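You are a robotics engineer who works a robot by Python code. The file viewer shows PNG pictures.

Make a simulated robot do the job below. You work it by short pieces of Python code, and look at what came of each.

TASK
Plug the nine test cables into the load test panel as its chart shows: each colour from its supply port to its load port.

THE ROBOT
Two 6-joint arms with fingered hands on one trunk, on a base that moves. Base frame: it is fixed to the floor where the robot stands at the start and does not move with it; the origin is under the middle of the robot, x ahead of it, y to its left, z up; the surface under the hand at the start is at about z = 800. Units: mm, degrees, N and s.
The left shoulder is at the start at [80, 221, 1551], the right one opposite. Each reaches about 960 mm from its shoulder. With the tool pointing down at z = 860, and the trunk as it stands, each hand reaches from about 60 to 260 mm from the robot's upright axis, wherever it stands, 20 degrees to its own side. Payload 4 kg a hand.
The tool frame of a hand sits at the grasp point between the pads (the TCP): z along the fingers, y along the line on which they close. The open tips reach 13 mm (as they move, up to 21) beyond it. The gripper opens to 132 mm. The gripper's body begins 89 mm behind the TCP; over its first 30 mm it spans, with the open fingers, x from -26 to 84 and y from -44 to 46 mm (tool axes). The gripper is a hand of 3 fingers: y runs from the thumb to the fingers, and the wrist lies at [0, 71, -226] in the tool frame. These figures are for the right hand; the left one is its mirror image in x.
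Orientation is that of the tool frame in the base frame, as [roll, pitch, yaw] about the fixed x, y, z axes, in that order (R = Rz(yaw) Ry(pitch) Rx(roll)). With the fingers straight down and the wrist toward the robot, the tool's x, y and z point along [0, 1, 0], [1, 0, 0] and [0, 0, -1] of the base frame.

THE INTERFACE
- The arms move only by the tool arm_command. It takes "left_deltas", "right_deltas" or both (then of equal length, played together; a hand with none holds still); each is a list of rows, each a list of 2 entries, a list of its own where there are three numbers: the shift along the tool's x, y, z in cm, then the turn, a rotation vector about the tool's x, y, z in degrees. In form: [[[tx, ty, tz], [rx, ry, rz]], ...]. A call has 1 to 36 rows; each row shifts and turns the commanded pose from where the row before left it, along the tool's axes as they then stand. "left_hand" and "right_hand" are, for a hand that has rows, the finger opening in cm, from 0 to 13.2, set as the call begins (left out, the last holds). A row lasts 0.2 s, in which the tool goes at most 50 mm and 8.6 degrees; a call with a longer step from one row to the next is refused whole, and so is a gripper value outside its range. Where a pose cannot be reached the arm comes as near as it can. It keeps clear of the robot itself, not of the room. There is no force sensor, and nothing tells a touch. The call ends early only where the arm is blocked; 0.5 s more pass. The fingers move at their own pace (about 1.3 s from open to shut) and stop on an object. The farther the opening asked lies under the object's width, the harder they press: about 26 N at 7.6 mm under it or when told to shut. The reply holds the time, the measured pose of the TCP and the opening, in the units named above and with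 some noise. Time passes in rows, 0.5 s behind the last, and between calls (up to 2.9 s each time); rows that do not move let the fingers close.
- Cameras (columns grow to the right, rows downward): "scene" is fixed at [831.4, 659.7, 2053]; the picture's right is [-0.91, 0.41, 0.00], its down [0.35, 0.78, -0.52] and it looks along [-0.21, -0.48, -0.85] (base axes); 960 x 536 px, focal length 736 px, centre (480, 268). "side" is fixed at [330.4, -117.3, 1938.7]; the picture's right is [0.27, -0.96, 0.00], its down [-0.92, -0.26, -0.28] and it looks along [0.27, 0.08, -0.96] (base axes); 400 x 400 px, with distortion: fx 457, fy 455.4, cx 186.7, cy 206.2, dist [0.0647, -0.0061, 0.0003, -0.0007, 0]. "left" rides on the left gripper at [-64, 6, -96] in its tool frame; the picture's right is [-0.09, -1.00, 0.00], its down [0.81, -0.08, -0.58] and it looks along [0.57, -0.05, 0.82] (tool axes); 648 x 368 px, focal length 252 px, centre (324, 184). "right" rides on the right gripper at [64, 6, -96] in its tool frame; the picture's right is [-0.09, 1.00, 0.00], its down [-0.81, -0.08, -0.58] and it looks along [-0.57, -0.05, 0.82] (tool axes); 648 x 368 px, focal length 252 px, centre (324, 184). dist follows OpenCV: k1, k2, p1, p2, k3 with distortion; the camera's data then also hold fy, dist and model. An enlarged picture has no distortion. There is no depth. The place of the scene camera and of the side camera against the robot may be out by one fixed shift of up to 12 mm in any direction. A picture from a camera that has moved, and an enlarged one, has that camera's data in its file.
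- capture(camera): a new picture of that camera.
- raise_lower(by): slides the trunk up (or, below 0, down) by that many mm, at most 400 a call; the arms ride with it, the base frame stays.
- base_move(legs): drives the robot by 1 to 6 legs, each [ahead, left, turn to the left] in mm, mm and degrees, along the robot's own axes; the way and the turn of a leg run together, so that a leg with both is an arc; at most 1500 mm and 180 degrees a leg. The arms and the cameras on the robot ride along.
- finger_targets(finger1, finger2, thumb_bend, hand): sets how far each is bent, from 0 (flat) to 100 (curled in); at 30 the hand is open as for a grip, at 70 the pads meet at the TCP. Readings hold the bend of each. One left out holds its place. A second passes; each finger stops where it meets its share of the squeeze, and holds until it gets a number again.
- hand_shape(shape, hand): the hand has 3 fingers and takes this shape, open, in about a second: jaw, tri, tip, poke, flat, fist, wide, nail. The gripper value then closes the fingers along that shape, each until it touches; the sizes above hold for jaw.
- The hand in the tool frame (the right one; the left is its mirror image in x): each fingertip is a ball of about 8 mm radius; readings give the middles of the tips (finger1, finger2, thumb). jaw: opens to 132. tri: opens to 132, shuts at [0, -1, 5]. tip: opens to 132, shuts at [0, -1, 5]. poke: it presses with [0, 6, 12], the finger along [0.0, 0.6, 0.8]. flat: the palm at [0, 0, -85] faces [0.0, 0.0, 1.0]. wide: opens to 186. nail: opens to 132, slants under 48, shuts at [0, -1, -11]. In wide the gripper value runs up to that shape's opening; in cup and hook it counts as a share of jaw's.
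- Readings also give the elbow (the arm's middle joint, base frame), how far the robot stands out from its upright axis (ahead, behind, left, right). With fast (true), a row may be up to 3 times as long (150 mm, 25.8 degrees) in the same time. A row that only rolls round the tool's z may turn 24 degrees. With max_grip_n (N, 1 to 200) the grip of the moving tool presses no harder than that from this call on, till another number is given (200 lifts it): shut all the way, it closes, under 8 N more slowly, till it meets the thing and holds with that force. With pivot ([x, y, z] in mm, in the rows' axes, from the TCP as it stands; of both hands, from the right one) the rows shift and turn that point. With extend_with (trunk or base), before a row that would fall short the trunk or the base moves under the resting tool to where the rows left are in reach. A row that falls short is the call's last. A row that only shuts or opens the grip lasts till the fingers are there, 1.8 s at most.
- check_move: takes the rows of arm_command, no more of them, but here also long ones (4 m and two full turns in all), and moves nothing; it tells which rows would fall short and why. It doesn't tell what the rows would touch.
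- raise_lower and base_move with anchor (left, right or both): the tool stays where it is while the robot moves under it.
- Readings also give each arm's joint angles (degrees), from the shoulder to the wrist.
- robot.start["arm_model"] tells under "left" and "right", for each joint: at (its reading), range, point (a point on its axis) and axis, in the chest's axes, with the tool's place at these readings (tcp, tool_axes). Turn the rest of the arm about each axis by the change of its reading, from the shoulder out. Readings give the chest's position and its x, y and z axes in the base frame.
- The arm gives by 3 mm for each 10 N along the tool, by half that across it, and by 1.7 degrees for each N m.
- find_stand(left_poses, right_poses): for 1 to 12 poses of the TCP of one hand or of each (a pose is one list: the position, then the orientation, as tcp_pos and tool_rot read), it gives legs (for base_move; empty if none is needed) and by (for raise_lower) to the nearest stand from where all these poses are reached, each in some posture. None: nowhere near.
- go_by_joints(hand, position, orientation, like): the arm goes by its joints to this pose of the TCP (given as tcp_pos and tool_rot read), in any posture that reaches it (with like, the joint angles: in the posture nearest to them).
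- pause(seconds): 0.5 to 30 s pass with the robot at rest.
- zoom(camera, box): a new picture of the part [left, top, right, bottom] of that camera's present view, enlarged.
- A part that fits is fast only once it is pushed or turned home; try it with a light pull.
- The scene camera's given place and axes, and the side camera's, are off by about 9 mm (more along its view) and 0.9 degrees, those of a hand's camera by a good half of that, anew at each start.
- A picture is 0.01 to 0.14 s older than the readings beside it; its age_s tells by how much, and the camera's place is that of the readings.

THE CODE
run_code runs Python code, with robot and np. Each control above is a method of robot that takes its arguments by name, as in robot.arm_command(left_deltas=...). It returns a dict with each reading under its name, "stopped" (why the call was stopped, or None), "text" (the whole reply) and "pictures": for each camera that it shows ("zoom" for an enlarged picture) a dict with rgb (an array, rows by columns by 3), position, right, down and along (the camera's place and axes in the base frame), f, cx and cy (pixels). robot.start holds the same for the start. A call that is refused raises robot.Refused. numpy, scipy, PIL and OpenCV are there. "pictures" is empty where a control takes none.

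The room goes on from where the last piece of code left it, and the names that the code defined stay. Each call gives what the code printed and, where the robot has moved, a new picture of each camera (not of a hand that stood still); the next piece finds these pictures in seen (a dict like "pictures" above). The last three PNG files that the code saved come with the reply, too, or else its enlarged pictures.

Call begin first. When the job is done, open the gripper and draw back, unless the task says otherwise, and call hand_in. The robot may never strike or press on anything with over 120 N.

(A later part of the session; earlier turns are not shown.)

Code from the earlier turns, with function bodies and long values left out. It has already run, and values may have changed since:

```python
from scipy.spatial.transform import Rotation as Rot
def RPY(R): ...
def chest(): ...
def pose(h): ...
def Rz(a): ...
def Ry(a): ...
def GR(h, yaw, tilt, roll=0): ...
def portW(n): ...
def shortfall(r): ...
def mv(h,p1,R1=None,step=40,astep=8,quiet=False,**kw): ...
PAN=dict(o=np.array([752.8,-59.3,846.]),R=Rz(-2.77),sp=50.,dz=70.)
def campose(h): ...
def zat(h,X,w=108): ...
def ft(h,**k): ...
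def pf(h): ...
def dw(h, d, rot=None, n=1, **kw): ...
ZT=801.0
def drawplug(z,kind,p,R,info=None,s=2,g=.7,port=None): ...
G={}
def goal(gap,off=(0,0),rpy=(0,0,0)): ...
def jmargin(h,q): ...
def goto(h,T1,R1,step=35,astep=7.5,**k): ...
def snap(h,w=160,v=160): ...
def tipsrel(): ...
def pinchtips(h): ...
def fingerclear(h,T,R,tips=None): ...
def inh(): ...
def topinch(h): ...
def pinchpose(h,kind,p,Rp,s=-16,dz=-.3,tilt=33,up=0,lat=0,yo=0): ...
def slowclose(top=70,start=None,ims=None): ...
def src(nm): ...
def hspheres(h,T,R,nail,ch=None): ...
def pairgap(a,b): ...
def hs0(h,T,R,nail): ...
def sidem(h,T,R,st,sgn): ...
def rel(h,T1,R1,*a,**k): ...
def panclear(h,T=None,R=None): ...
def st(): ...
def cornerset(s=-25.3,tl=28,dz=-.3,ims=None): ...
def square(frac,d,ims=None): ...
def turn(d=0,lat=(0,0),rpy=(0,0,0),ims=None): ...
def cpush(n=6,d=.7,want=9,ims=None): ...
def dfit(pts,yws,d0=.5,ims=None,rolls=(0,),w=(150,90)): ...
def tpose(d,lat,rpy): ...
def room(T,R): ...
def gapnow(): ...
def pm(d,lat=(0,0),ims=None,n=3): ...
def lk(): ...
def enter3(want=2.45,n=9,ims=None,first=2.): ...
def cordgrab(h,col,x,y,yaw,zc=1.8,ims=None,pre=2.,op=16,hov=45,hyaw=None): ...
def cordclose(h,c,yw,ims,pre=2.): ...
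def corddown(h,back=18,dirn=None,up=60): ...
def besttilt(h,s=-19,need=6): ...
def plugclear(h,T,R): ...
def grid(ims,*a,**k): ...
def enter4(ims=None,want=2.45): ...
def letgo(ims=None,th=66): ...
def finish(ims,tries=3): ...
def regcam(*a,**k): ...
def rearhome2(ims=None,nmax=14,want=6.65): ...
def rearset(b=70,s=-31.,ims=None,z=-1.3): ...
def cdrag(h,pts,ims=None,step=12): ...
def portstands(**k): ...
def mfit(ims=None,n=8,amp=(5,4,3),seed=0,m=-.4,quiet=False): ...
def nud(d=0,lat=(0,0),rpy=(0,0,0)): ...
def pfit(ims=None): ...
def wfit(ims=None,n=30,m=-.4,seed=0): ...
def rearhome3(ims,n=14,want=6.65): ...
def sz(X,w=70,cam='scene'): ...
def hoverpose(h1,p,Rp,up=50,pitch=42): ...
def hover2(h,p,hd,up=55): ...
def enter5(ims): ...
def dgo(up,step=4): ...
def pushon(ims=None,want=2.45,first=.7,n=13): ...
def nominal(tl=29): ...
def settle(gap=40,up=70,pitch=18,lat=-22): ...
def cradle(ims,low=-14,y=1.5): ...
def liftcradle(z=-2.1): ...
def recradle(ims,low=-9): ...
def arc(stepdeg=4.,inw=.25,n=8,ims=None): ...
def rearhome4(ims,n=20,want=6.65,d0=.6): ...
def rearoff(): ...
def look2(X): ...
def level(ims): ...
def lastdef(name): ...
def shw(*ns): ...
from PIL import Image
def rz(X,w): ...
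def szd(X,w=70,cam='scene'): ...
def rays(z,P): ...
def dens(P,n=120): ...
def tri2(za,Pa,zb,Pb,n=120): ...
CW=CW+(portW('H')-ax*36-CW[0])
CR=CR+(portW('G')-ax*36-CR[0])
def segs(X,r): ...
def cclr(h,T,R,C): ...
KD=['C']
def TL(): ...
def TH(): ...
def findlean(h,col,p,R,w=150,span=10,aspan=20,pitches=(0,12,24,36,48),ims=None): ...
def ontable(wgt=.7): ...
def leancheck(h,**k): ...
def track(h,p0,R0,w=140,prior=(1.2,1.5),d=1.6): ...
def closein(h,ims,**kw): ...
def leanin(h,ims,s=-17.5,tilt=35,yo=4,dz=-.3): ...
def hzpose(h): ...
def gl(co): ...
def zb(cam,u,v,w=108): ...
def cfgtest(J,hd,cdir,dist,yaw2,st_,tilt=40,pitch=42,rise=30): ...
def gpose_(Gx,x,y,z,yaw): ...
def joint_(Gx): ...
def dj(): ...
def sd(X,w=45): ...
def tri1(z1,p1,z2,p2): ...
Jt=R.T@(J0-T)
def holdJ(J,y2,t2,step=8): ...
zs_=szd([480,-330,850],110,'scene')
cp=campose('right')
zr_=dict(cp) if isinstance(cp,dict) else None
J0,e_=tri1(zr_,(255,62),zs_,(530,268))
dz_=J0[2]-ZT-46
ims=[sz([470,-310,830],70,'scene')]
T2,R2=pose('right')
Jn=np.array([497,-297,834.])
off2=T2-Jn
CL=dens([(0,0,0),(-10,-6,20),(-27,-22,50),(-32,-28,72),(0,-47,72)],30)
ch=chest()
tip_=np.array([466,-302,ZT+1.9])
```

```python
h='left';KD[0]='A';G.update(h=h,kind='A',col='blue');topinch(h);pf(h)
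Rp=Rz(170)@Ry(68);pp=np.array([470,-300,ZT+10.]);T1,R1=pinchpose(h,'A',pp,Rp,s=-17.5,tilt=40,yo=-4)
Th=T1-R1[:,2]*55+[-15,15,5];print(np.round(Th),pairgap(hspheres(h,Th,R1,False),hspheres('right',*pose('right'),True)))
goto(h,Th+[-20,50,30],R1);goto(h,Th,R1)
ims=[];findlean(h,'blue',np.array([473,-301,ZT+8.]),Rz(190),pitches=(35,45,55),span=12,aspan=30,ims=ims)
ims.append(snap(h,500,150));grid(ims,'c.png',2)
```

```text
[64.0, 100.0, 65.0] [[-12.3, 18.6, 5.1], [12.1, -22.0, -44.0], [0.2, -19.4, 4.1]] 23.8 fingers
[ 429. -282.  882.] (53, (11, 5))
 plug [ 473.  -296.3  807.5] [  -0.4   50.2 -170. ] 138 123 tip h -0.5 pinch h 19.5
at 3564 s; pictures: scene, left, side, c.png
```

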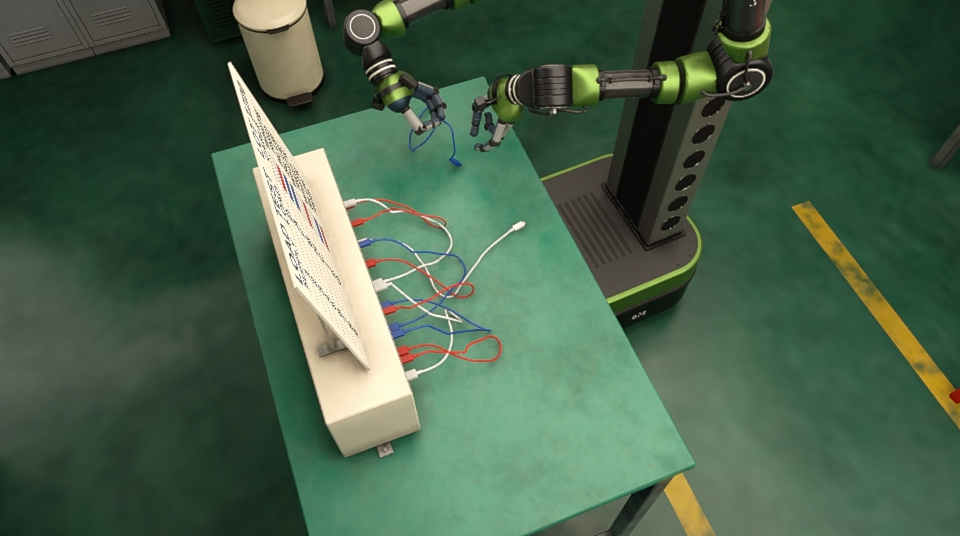

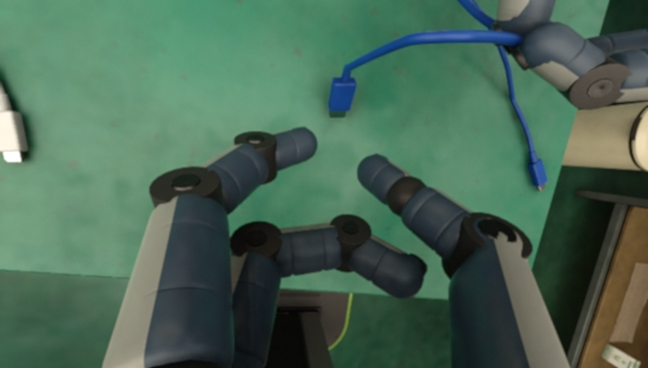

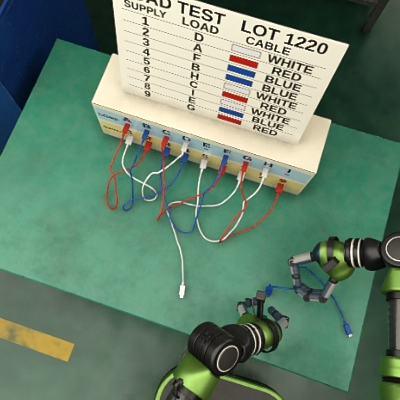

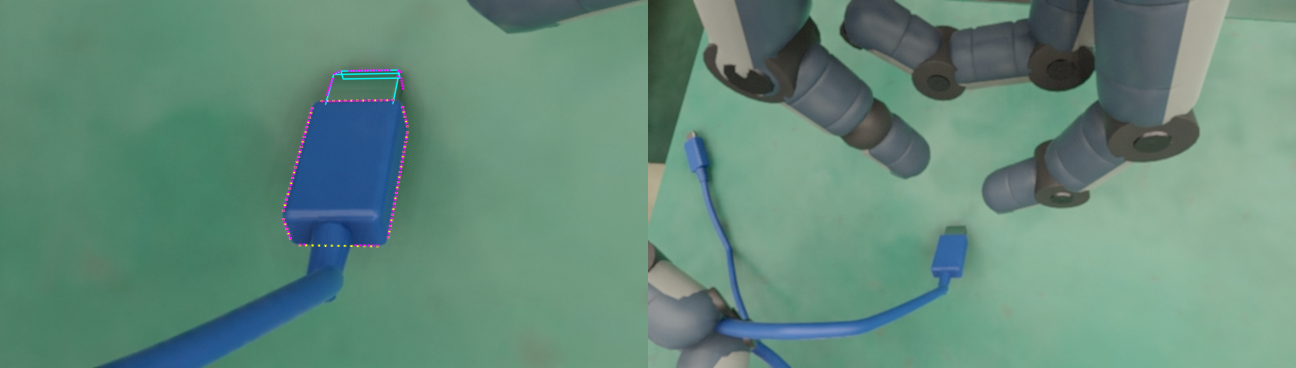

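```python
def steerlean(hd,pitch,gain=1.,ims=None):
    p,R=G['p'],G['R'];tip=p+R@[TL(),0,0];J=p+R@[-36,0,0];Rn=Rz(hd)@Ry(pitch);Jn=tip-Rn@[36+TL(),0,0];d=(Jn-J)*gain
    dw('right',d,n=int(max(3,np.linalg.norm(d)/2.5)));Rm=Rot.from_matrix(np.array([R,Rn])).mean().as_matrix();pt=RPY(R)[1]
    findlean('left',G['col'],tip-Rm@[TL(),0,0],Rm,pitches=sorted({round(pt),round((pt+pitch)/2),pitch}),span=9,aspan=20,ims=ims);ontable()
ims=[];ontable()
steerlean(165,52,1.,ims)
steerlean(163,62,1.,ims)
grid(ims,'c.png',2)
```

```text
plug [ 475.7 -298.4  807.9] [  -1.    55.9 -178.5] 137 125 tip h -0.5 pinch h 21.0
 plug [ 476.3 -300.3  808.6] [ -4.6  66.3 173.1] 128 118 tip h -0.6 pinch h 23.2
at 3567 s; pictures: scene, right, side, c.png
```

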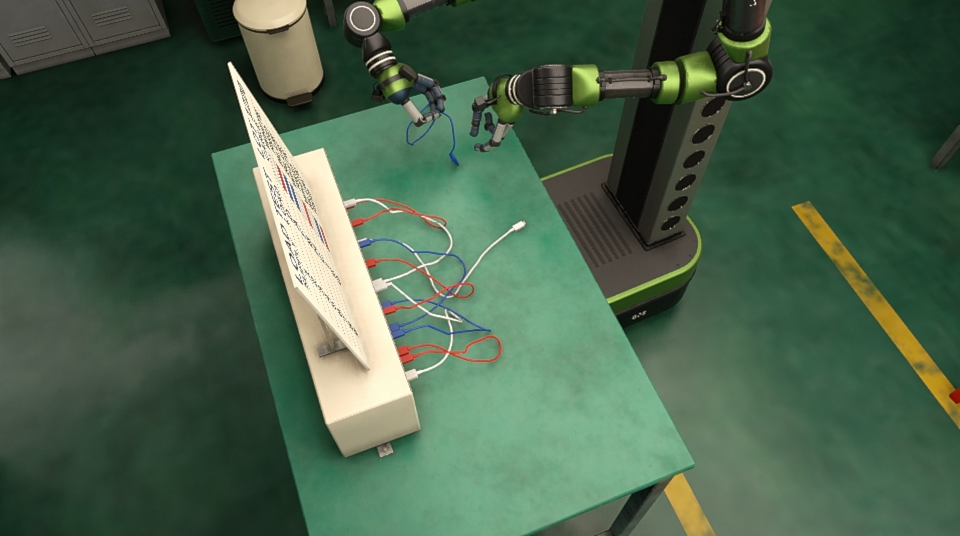

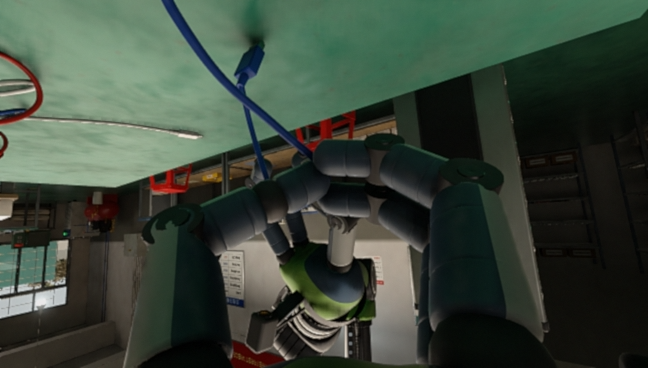

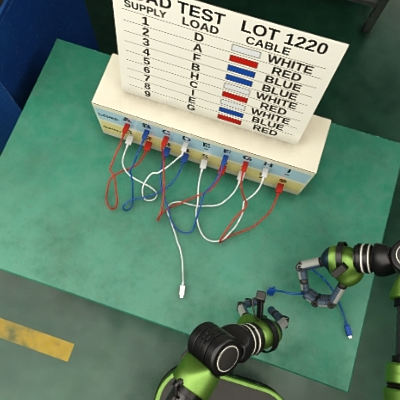

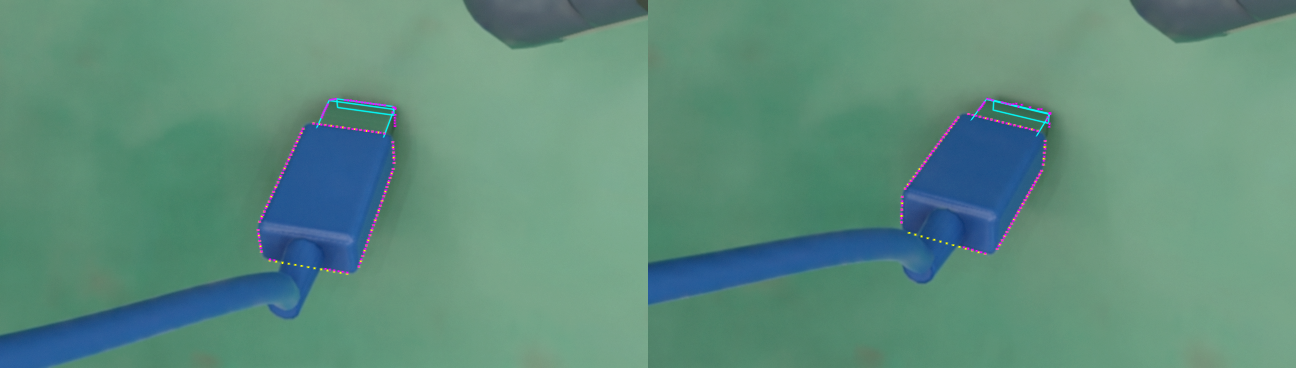

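```python
ims=[]
steerlean(155,68,1.2,ims)
ims.append(snap('left',500,130))
print(leancheck('left',s=-17.5,tilt=40,yo=-4))
zl_=zat('left',G['p']+[0,-30,70],520);zs_=szd([480,-320,850],60,'scene')
grid(ims,'c.png',2);Image.fromarray(zl_['rgb']).save('a.png');Image.fromarray(zs_['rgb']).save('d.png')
```

```text
plug [ 476.8 -302.4  808.9] [-20.3  68.3 155.1] 127 118 tip h -0.5 pinch h 23.7
((25, (13, 5)), 16, array([18.2, 14.6]), 24, 240)
at 3569 s; pictures: scene, right, side, c.png, a.png, d.png
```

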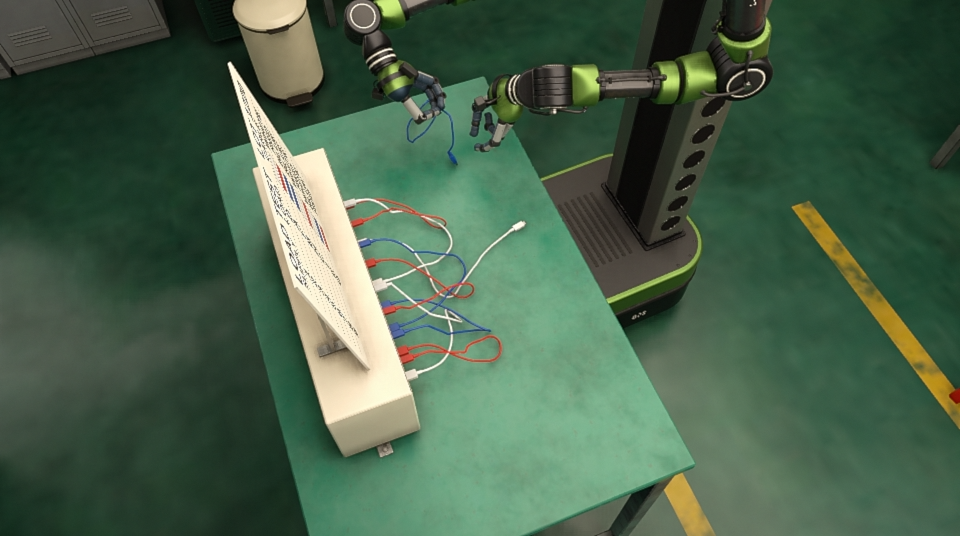

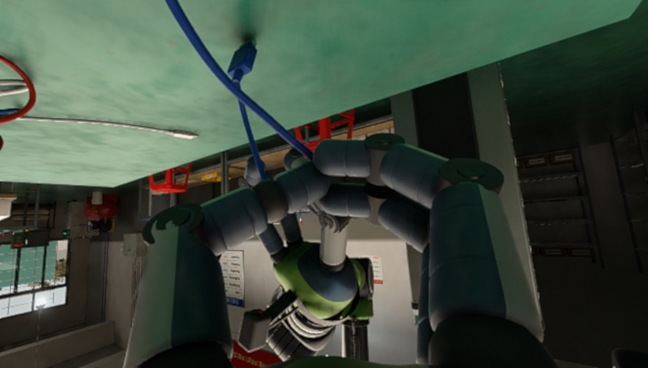

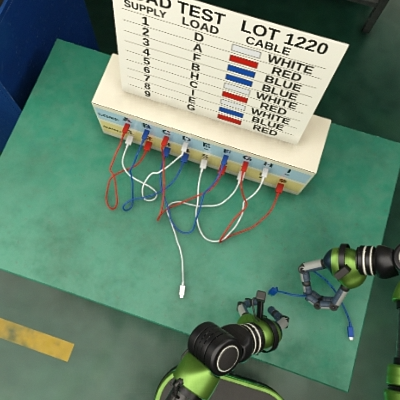

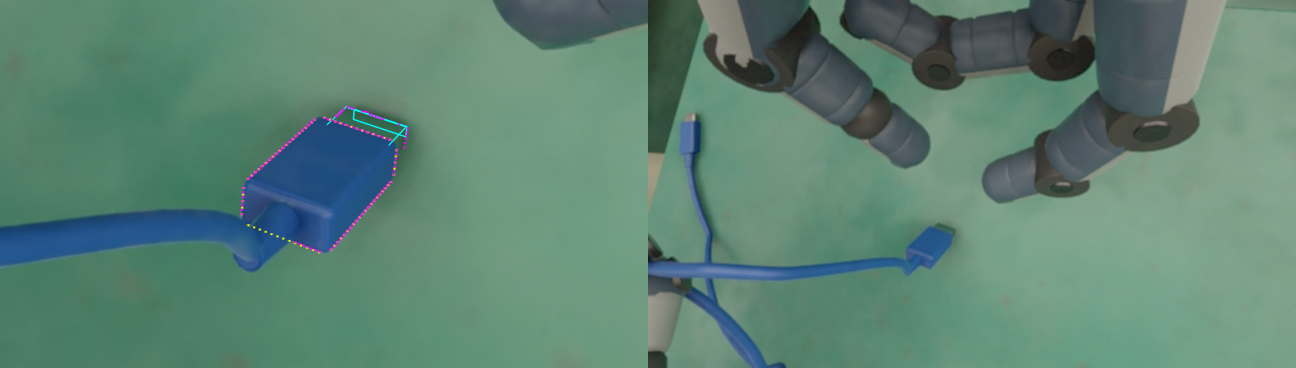

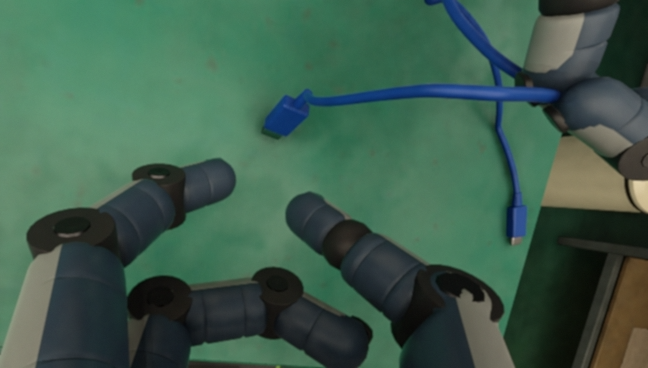

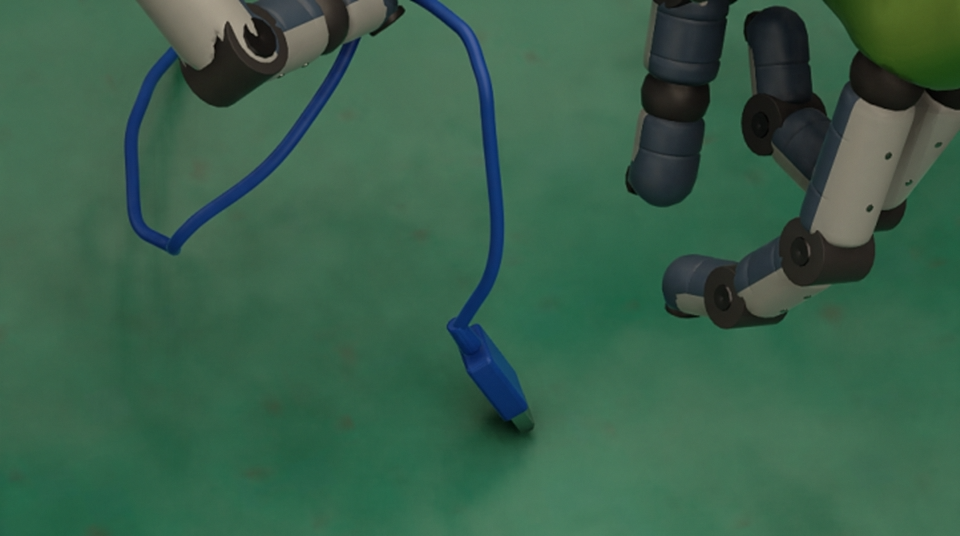

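```python
Cb=tri2(zl_,[(305,96),(330,100),(380,95),(430,91),(490,93),(555,97)],zs_,[(455,325),(485,285),(497,240),(490,150),(482,70),(460,25),(425,0)],n=40)
Jf=G['p']+G['R']@[-36,0,0];print(np.round(Jf),np.round(Cb[::6]).tolist(),hzpose('right'))
T1,R1=pinchpose('left','A',G['p'],G['R'],s=-17.5,tilt=40,yo=-4);print(cclr('left',T1,R1,Cb-Cb[0]+Jf))
ims=[];steerlean(172,70,1.,ims)
Jf=G['p']+G['R']@[-36,0,0]
for tl in(37,40,44):
    T1,R1=pinchpose('left','A',G['p'],G['R'],s=-17.5,tilt=tl,yo=-4);print(tl,cclr('left',T1,R1,Cb-Cb[0]+Jf),leancheck('left',s=-17.5,tilt=tl,yo=-4))
grid(ims,'c.png',1)
```

```text
[ 488. -307.  844.] [[490.0, -309.0, 841.0], [483.0, -307.0, 860.0], [479.0, -310.0, 877.0], [477.0, -316.0, 892.0], [476.0, -321.0, 906.0], [474.0, -326.0, 915.0], [474.0, -334.0, 919.0], [477.0, -349.0, 919.0]] [ 487.7 -367.2  109.1]
(15, 0, [488.0, -307.0, 844.0])
 plug [ 478.2 -302.5  808.3] [ -2.   66.5 169.5] 127 110 tip h -1.0 pinch h 22.9
37 (15, 0, [492.0, -305.0, 843.0]) ((23, (12, 0)), 14, array([14.7, 16.3]), 27, 236)
40 (15, 0, [492.0, -305.0, 843.0]) ((20, (13, 5)), 13, array([14.7, 16.1]), 30, 230)
44 (13, 14, [476.0, -325.0, 919.0]) ((16, (13, 5)), 11, array([14.7, 15.8]), 34, 221)
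at 3570 s; pictures: scene, right, side, c.png
```

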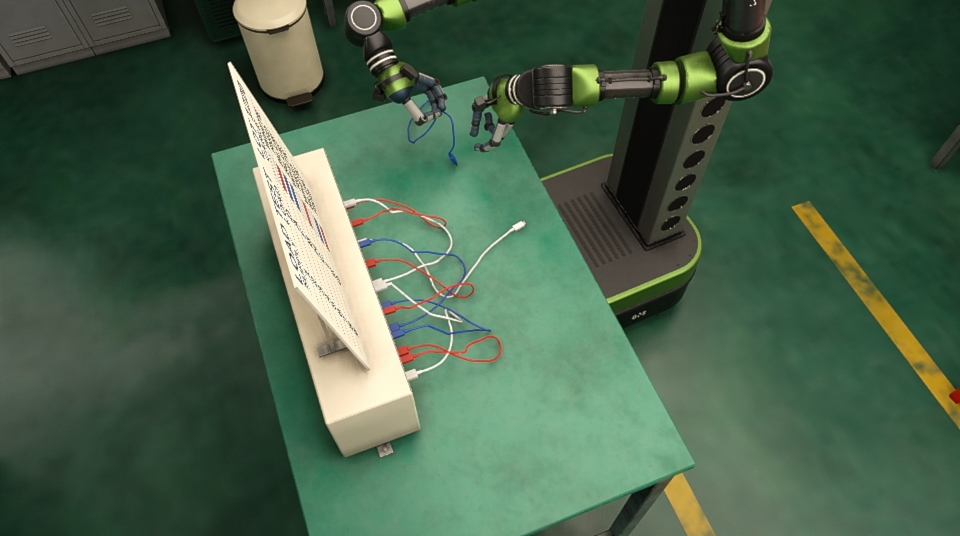

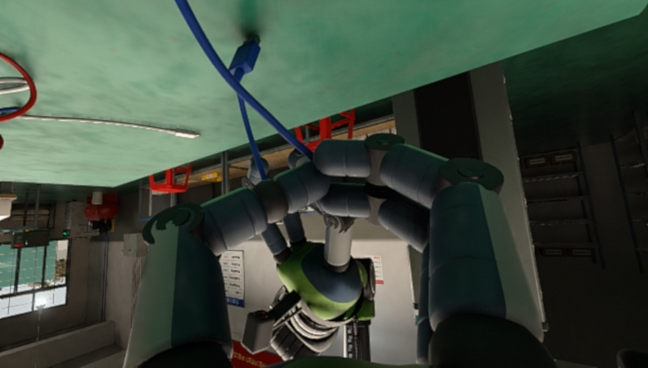

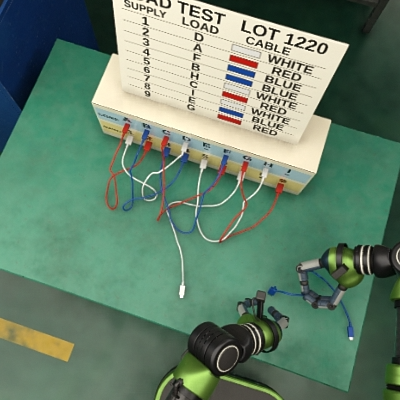

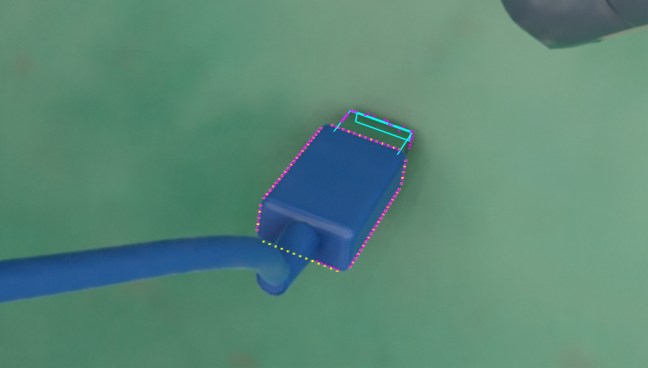

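```python
def ontable(wgt=.7):
    z=G['z'];t=G['p']+G['R']@[TL(),0,0];d=t-z['position'];k=(ZT+(1. if KD[0]=='C' else .2+2*abs(G['R'][2,2])+5*abs(G['R'][2,1]))-t[2])/d[2]*wgt
    if abs(k)*np.linalg.norm(d)<5: G['p']=G['p']+d*k
ims=[];h='left'
leanin(h,ims,s=-17.5,tilt=40,yo=6,dz=-.6)
zr_=zat('right',G['p']+G['R']@[-14,0,0],110);ims.append(drawplug(zr_,'A',G['p'],G['R'],None,s=1))
grid(ims,'c.png',2)
```

```text
room ((20, (13, 5)), 15, array([15.3, 15.2]), 31, 230)
 plug [ 477.6 -302.   806.9] [ -0.5  67.2 170.5] 121 118 tip h -2.4 pinch h 21.6
 plug [ 476.9 -301.9  808.4] [ -0.8  67.4 170.2] 101 88
 plug [ 477.5 -302.4  808.5] [ -0.8  67.8 170.1] 71 65
 err [ 0.8  0.2 -1. ]
 plug [ 477.1 -301.5  808.1] [ -1.2  67.8 169.8] 71 65
 err [ 1.2 -0.2 -0.1]
 tips in plug frame [-19.16 -19.65  -2.02] [-18.37  20.25   0.89] [64.0, 100.0, 65.0]
at 3574 s; pictures: scene, left, side, c.png
```

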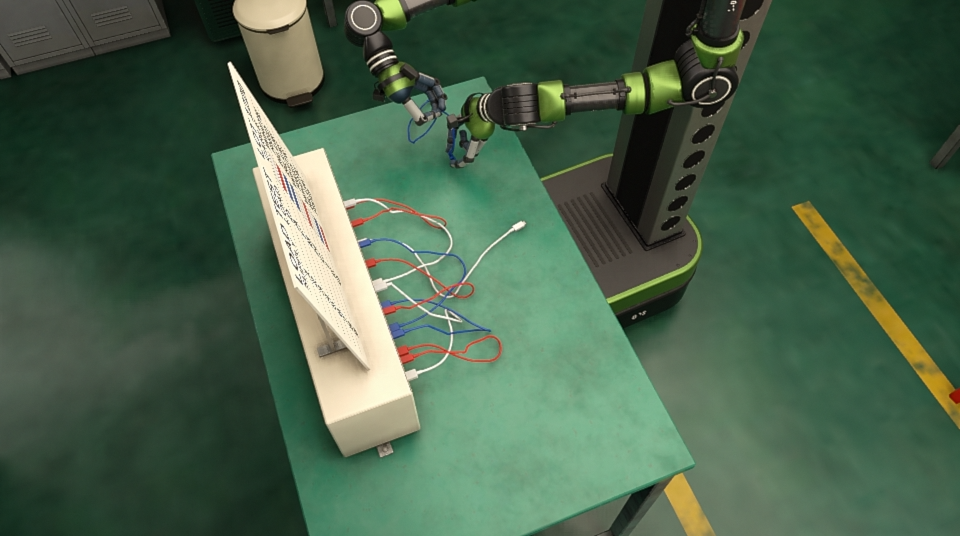

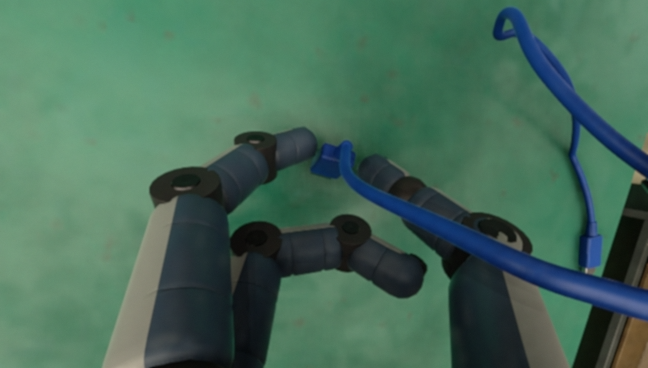

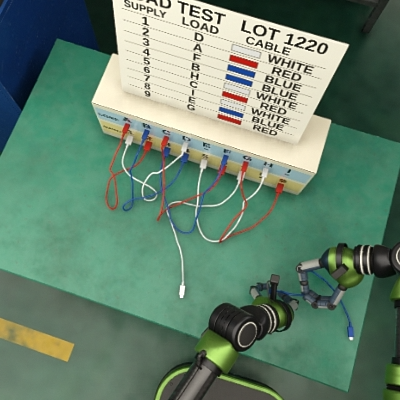

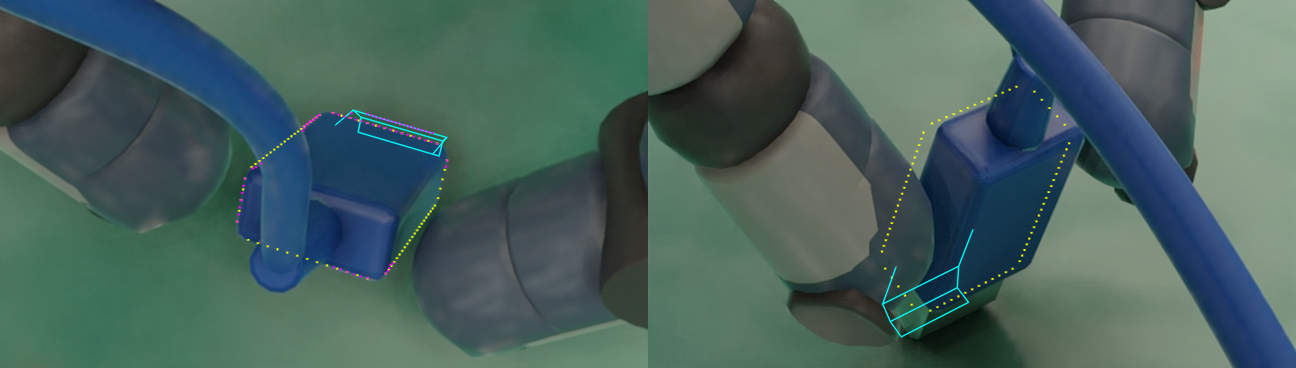

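```python
ims=[]
ok=slowclose(70,ims=ims);print(ok)
zr_=zat('right',G['p']+G['R']@[-14,0,0],110);ims.append(drawplug(zr_,'A',G['p'],G['R'],None,s=1))
grid(ims,'c.png',2)
```

```text
gaps [18.3, 14.2, 13.0, 12.7, 12.2] [64.0, 100.0, 70.0] [[-12.4, 16.7, 6.7], [12.1, -22.0, -44.0], [0.0, -7.9, 3.7]] 12.2 fingers
 fit 82 59 turn in hand [13.8 -7.5 -3.2] hand tilt 33 tips [[-19.9, -15.5, 1.3], [-18.8, 12.2, 0.9]]
True
at 3581 s; pictures: scene, left, side, c.png
```

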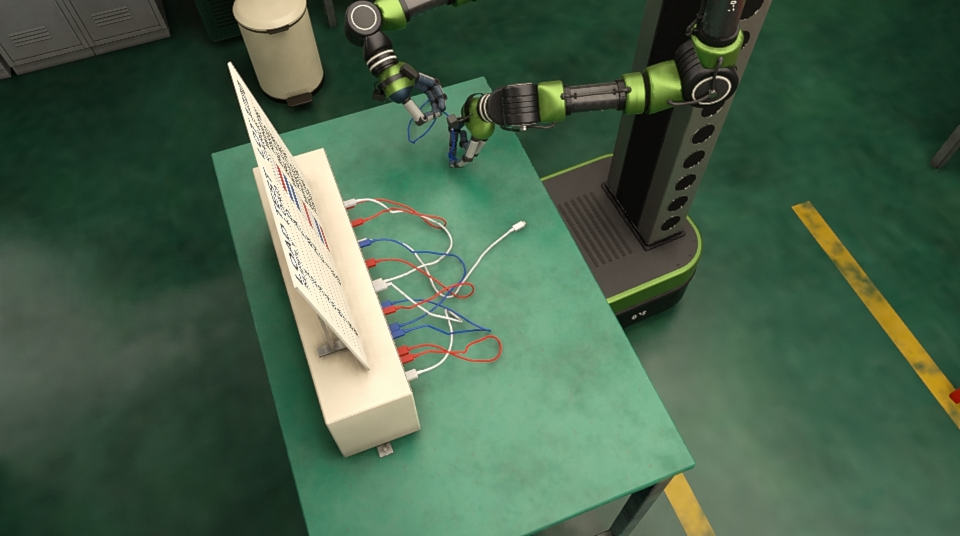

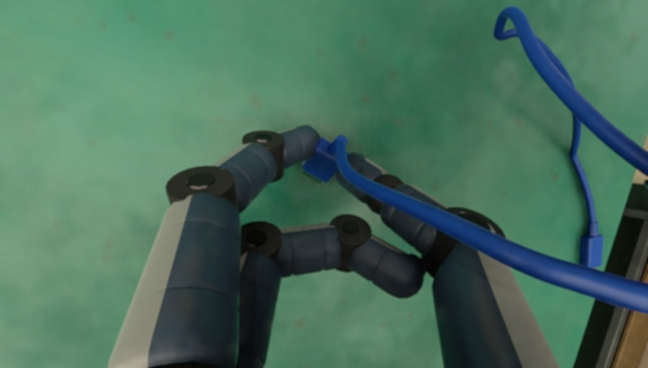

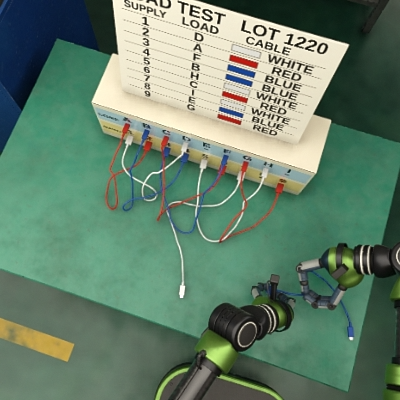

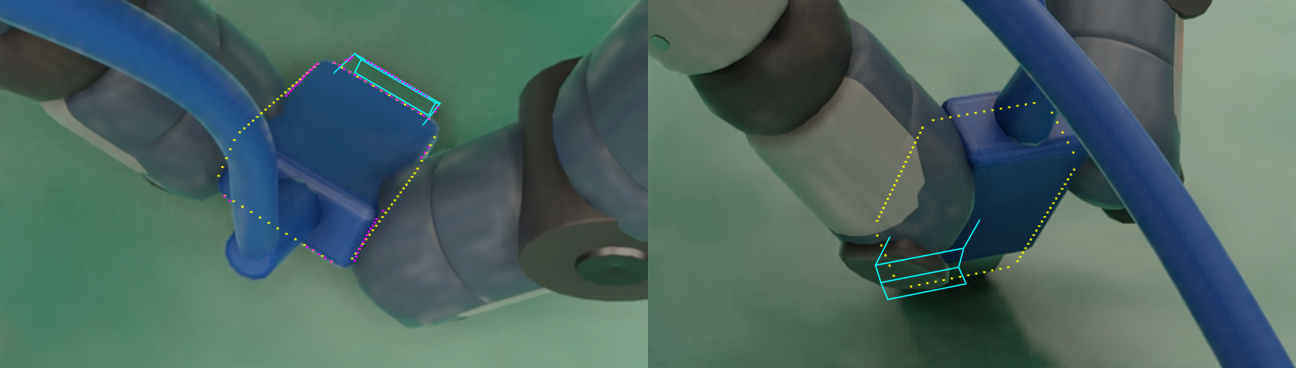

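```python
G['port']='8'
T1,R1=goal(-9.2);X,r=hs0('left',T1,R1,False)
print('z axis',np.round(PAN['R'].T@R1[:,2],2),plugclear('left',T1,R1),cclr('left',T1,R1,CW),cclr('left',T1,R1,CR),panclear('left',T1,R1))
print(np.round((X-portW('8'))@PAN['R']).tolist())
T0,R0=pinchpose('left','A',portW('8'),PAN['R'],s=-17.5,tilt=40,yo=-6);print(np.round(PAN['R'].T@R0[:,2],2),plugclear('left',T0,R0))
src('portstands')
print(portstands(top=6,dzs=(-80,-100,-120,-140)))
```

```text
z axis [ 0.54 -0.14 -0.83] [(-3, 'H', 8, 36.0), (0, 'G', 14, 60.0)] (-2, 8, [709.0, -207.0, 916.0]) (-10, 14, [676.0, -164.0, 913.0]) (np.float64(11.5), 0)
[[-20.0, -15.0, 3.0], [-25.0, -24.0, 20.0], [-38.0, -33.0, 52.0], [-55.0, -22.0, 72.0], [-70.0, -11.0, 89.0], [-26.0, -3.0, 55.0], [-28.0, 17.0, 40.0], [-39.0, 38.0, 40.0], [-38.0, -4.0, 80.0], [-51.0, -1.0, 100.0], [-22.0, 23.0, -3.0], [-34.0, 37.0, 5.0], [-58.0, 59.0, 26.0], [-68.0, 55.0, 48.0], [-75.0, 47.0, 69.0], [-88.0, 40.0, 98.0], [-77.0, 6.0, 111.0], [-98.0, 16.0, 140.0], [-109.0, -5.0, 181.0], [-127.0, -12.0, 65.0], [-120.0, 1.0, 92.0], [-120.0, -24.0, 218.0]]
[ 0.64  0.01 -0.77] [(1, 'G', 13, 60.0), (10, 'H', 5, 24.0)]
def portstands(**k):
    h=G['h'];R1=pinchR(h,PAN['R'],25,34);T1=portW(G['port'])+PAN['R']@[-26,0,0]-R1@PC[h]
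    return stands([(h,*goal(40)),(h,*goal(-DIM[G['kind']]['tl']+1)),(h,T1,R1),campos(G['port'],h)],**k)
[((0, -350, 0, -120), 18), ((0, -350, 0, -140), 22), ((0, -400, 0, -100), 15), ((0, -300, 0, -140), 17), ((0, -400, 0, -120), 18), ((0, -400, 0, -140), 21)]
at 3581 s; pictures: none, as the robot has not moved
```

```python
pt0,Rt0=G['pt'].copy(),G['Rt'].copy();a_,b_=pinchtips('left');cc=(a_+b_)/2;m0=Rt0.T@(cc-pt0)
for dt in(0,8,14,18,22,27):
    Rt=Rt0@Ry(dt);G['Rt']=Rt;G['pt']=cc-Rt@m0
    T1,R1=goal(-9.2);X,r=hs0('left',T1,R1,False)
    print(dt,np.round(PAN['R'].T@R1[:,2],2),'tilt %.0f'%np.degrees(np.arcsin(Rt[2,0])),plugclear('left',T1,R1),cclr('left',T1,R1,CW)[:2],cclr('left',T1,R1,CR)[:2],np.round((X[[13,14,19]]-portW('8'))@PAN['R']).tolist(),[round(sidem('left',*goal(g),(0,-350,0,-120),0)) for g in(-9,60)])
G['pt'],G['Rt']=pt0,Rt0
```

```text
0 [ 0.54 -0.14 -0.83] tilt 33 [(-3, 'H', 8, 36.0), (0, 'G', 14, 60.0)] (-2, 8) (-10, 14) [[-68.0, 55.0, 48.0], [-75.0, 47.0, 69.0], [-127.0, -12.0, 65.0]] [32, 31]
8 [ 0.65 -0.14 -0.75] tilt 40 [(-2, 'H', 8, 48.0), (8, 'G', 14, 60.0)] (-2, 8) (-4, 14) [[-74.0, 55.0, 41.0], [-84.0, 47.0, 60.0], [-135.0, -12.0, 50.0]] [38, 39]
14 [ 0.72 -0.14 -0.68] tilt 46 [(-3, 'H', 8, 56.0), (15, 'G', 14, 60.0)] (-2, 8) (0, 14) [[-78.0, 55.0, 35.0], [-90.0, 47.0, 53.0], [-140.0, -12.0, 37.0]] [41, 45]
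18 [ 0.77 -0.14 -0.62] tilt 50 [(-4, 'H', 8, 60.0), (20, 'G', 14, 60.0)] (-1, 8) (3, 14) [[-80.0, 55.0, 31.0], [-93.0, 47.0, 48.0], [-142.0, -12.0, 29.0]] [42, 46]
22 [ 0.81 -0.14 -0.57] tilt 54 [(-4, 'H', 8, 60.0), (25, 'G', 14, 60.0)] (0, 8) (6, 14) [[-82.0, 55.0, 26.0], [-96.0, 47.0, 43.0], [-144.0, -12.0, 20.0]] [38, 42]
27 [ 0.86 -0.14 -0.5 ] tilt 59 [(0, 'H', 8, 60.0), (27, 'G', 7, 60.0)] (1, 8) (3, 15) [[-84.0, 55.0, 21.0], [-100.0, 47.0, 36.0], [-145.0, -12.0, 9.0]] [33, 37]
at 3581 s; pictures: none, as the robot has not moved
```

```python
h='left';RTC=Rt0.copy();CC=cc.copy();print(np.round(CC,1),np.round(RPY(RTC.T),1))
ft(h,finger1=64,thumb_bend=67);ft(h,finger1=64,thumb_bend=64);pf(h)
T,R=pose(h);dw(h,-R[:,2]*28,n=5)
ims=[];findlean(h,'blue',np.array([477.5,-301.,808.]),Rz(168),pitches=(58,66,74),span=9,aspan=20,ims=ims);ontable()
def pinchA(p,Rp,tilt=52,s=-18,dz=-.4,lat=0):
    Rt=RTC@Ry(tilt-32.6);R=Rp@Rt.T;return p+Rp@[s,lat,dz]-R@CC,R
for pt in(67,72,77,82):
    for hd in(160,170):
        Rp=Rz(hd)@Ry(pt);tip_=G['p']+G['R']@[9,0,0];Jp=tip_-Rp@[45,0,0];dJ=Jp-(G['p']+G['R']@[-36,0,0]);T1,R1=pinchA(Jp+Rp@[36,0,0],Rp);T2,R2=pose('right');A_=hspheres(h,T1,R1,False)
        print(pt,hd,pairgap(A_,hspheres('right',T2+dJ,R2,True)),cclr(h,T1,R1,Cb-Cb[0]+Jp)[:2],round(jmargin(h,A_[2])))
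grid(ims,'c.png',1)
```

```text
[-6.2  6.3  5.2] [157.6 -26.1  28.3]
[64.0, 100.0, 64.0] [[-11.9, 17.6, 4.5], [12.1, -22.0, -44.0], [-0.6, -18.7, 3.7]] 24.2 fingers
 plug [ 476.6 -299.5  808.6] [ -0.5  66.4 162.6] 82 69 tip h -0.7 pinch h 23.1
67 160 (5, (14, 5)) (5, 15) 41
67 170 (-4, (14, 5)) (-1, 14) 35
72 160 (11, (14, 5)) (10, 0) 35
72 170 (2, (14, 5)) (5, 14) 29
77 160 (16, (13, 5)) (10, 0) 30
77 170 (8, (14, 5)) (10, 0) 23
82 160 (20, (13, 5)) (10, 0) 24
82 170 (13, (13, 5)) (10, 0) 16
at 3585 s; pictures: scene, left, side, c.png
```

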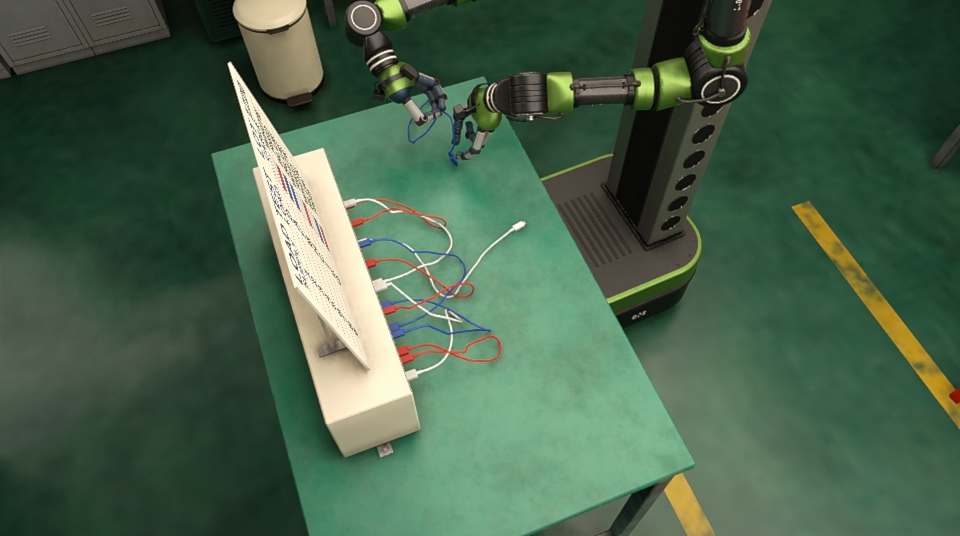

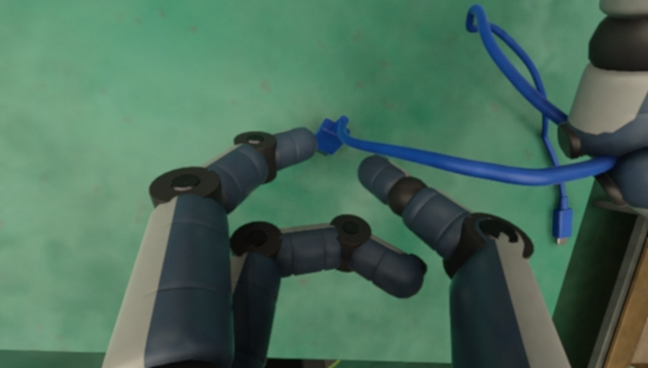

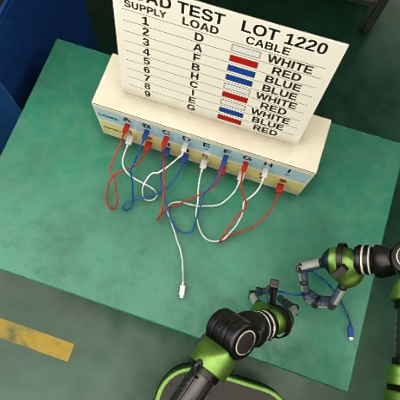

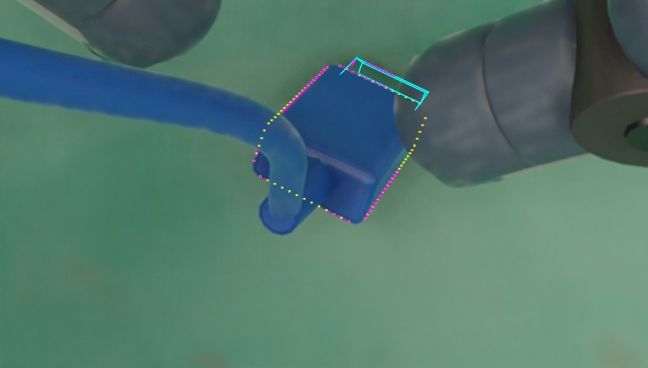

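```python
ims=[]
dw(h,[-22,8,0],n=3)
steerlean(160,77,1.,ims)
if abs(RPY(G['R'])[1]-77)>3.5: steerlean(160,77,1.,ims)
def pinchA(p,Rp,tilt=54,s=-18,dz=-.2,back=0):
    Rt=RTC@Ry(tilt-32.6);R=Rp@Rt.T;return p+Rp@[s,0,dz]-R@(CC-[0,4,0])-R[:,2]*back,R
T1,R1=pinchA(G['p'],G['R']);A_=hspheres(h,T1,R1,False);Jp=G['p']+G['R']@[-36,0,0]
print(np.round(G['R'],2).tolist(),pairgap(A_,hspheres('right',*pose('right'),True)),cclr(h,T1,R1,Cb-Cb[0]+Jp)[:2],round(jmargin(h,A_[2])),fingerclear(h,T1,R1))
ims.append(snap(h,500,130));grid(ims,'c.png',2)
```

```text
plug [ 476.3 -300.6  809. ] [ -5.7  75.7 156. ] 117 105 tip h -0.8 pinch h 24.4
[[-0.23, -0.32, -0.92], [0.1, -0.95, 0.3], [-0.97, -0.02, 0.25]] (12, (14, 5)) (13, 15) 32 [19.17 16.01]
at 3587 s; pictures: scene, right, left, side, c.png
```

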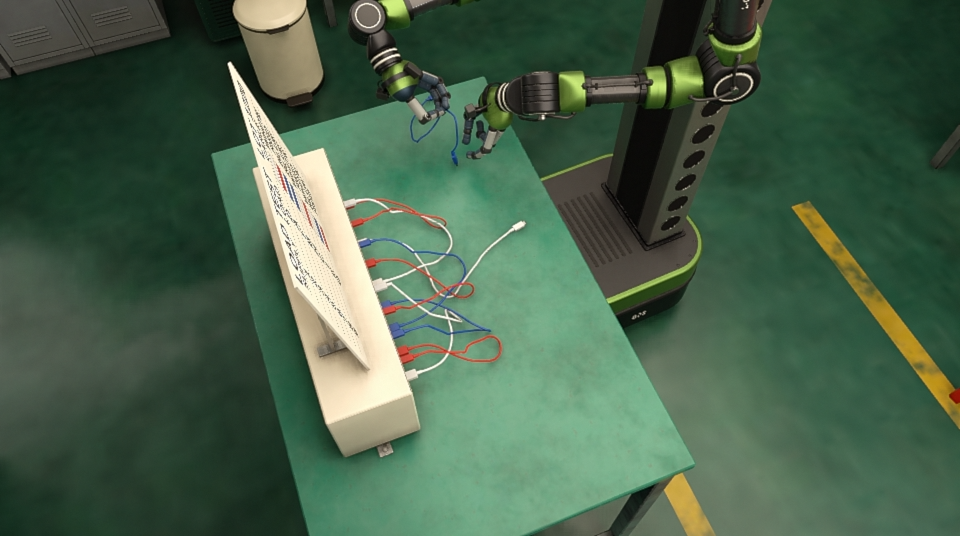

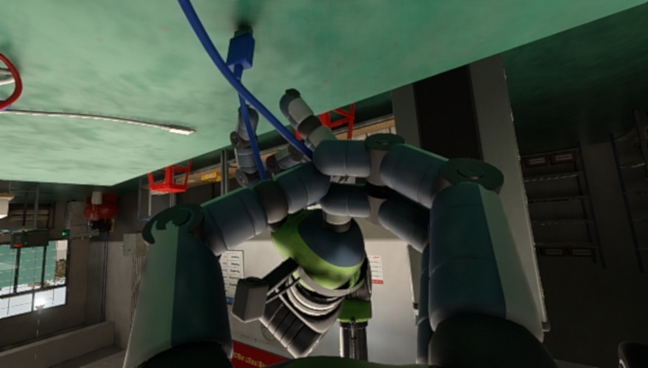

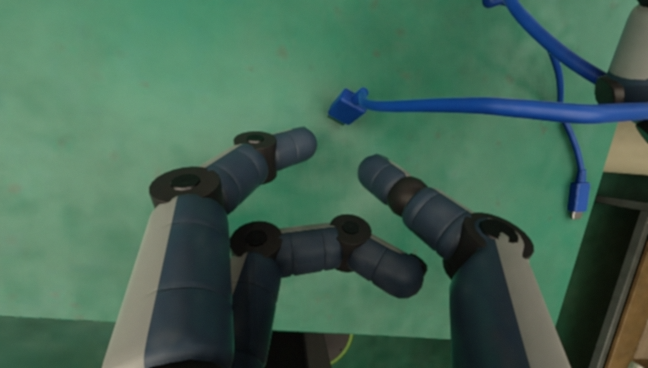

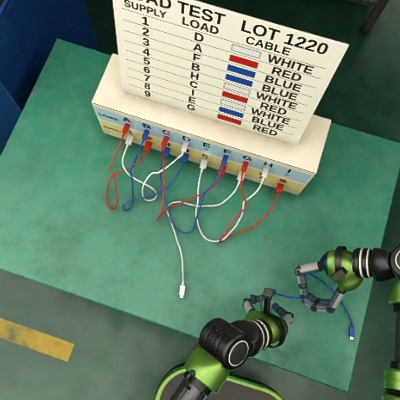

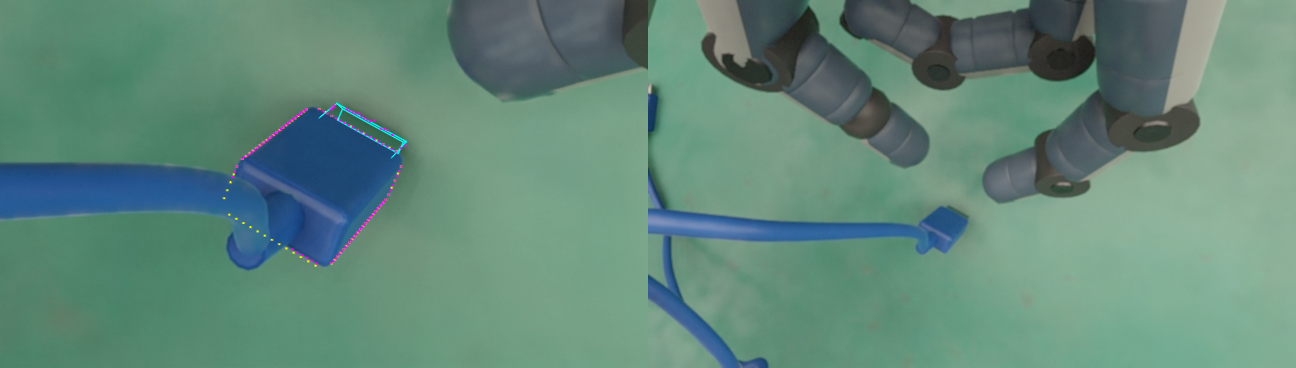

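```python
ims=[];p0,R0=G['p'].copy(),G['R'].copy()
T1,R1=pinchA(p0,R0);rel(h,T1+R0[:,2]*20,R1,step=8,astep=4)
def trackA(p0,R0):
    im=track(h,p0,R0,w=120,prior=(1.2,1.2),d=1.2);ontable(1.);return im
ims.append(trackA(p0,R0))
for k in range(2):
    T1,R1=pinchA(G['p'],R0);rel(h,T1,R1,step=4,astep=3);im=trackA(G['p'],R0);T1,R1=pinchA(G['p'],R0);e=R0.T@(T1-G['T']);print(' err',np.round(e,1))
    if abs(e[2])<.6 and abs(e[1])<1 and abs(e[0])<1.3: break
ims.append(im);inh();tipsrel()
zr_=zat('right',G['p']+G['R']@[-14,0,0],110);ims.append(drawplug(zr_,'A',G['p'],G['R'],None,s=1));ims.append(snap(h,648,184))
grid(ims,'c.png',2)
```

```text
plug [ 475.5 -300.3  809.3] [ -3.7  77.  157.8] 70 70
 plug [ 475.4 -301.3  808.4] [ 12.5  76.4 174.1] 68 64
 err [-0.4  1.   0.5]
 tips in plug frame [-20.33 -17.15   2.79] [-16.76  20.    -4.51] [64.0, 100.0, 64.0]
at 3589 s; pictures: scene, left, side, c.png
```

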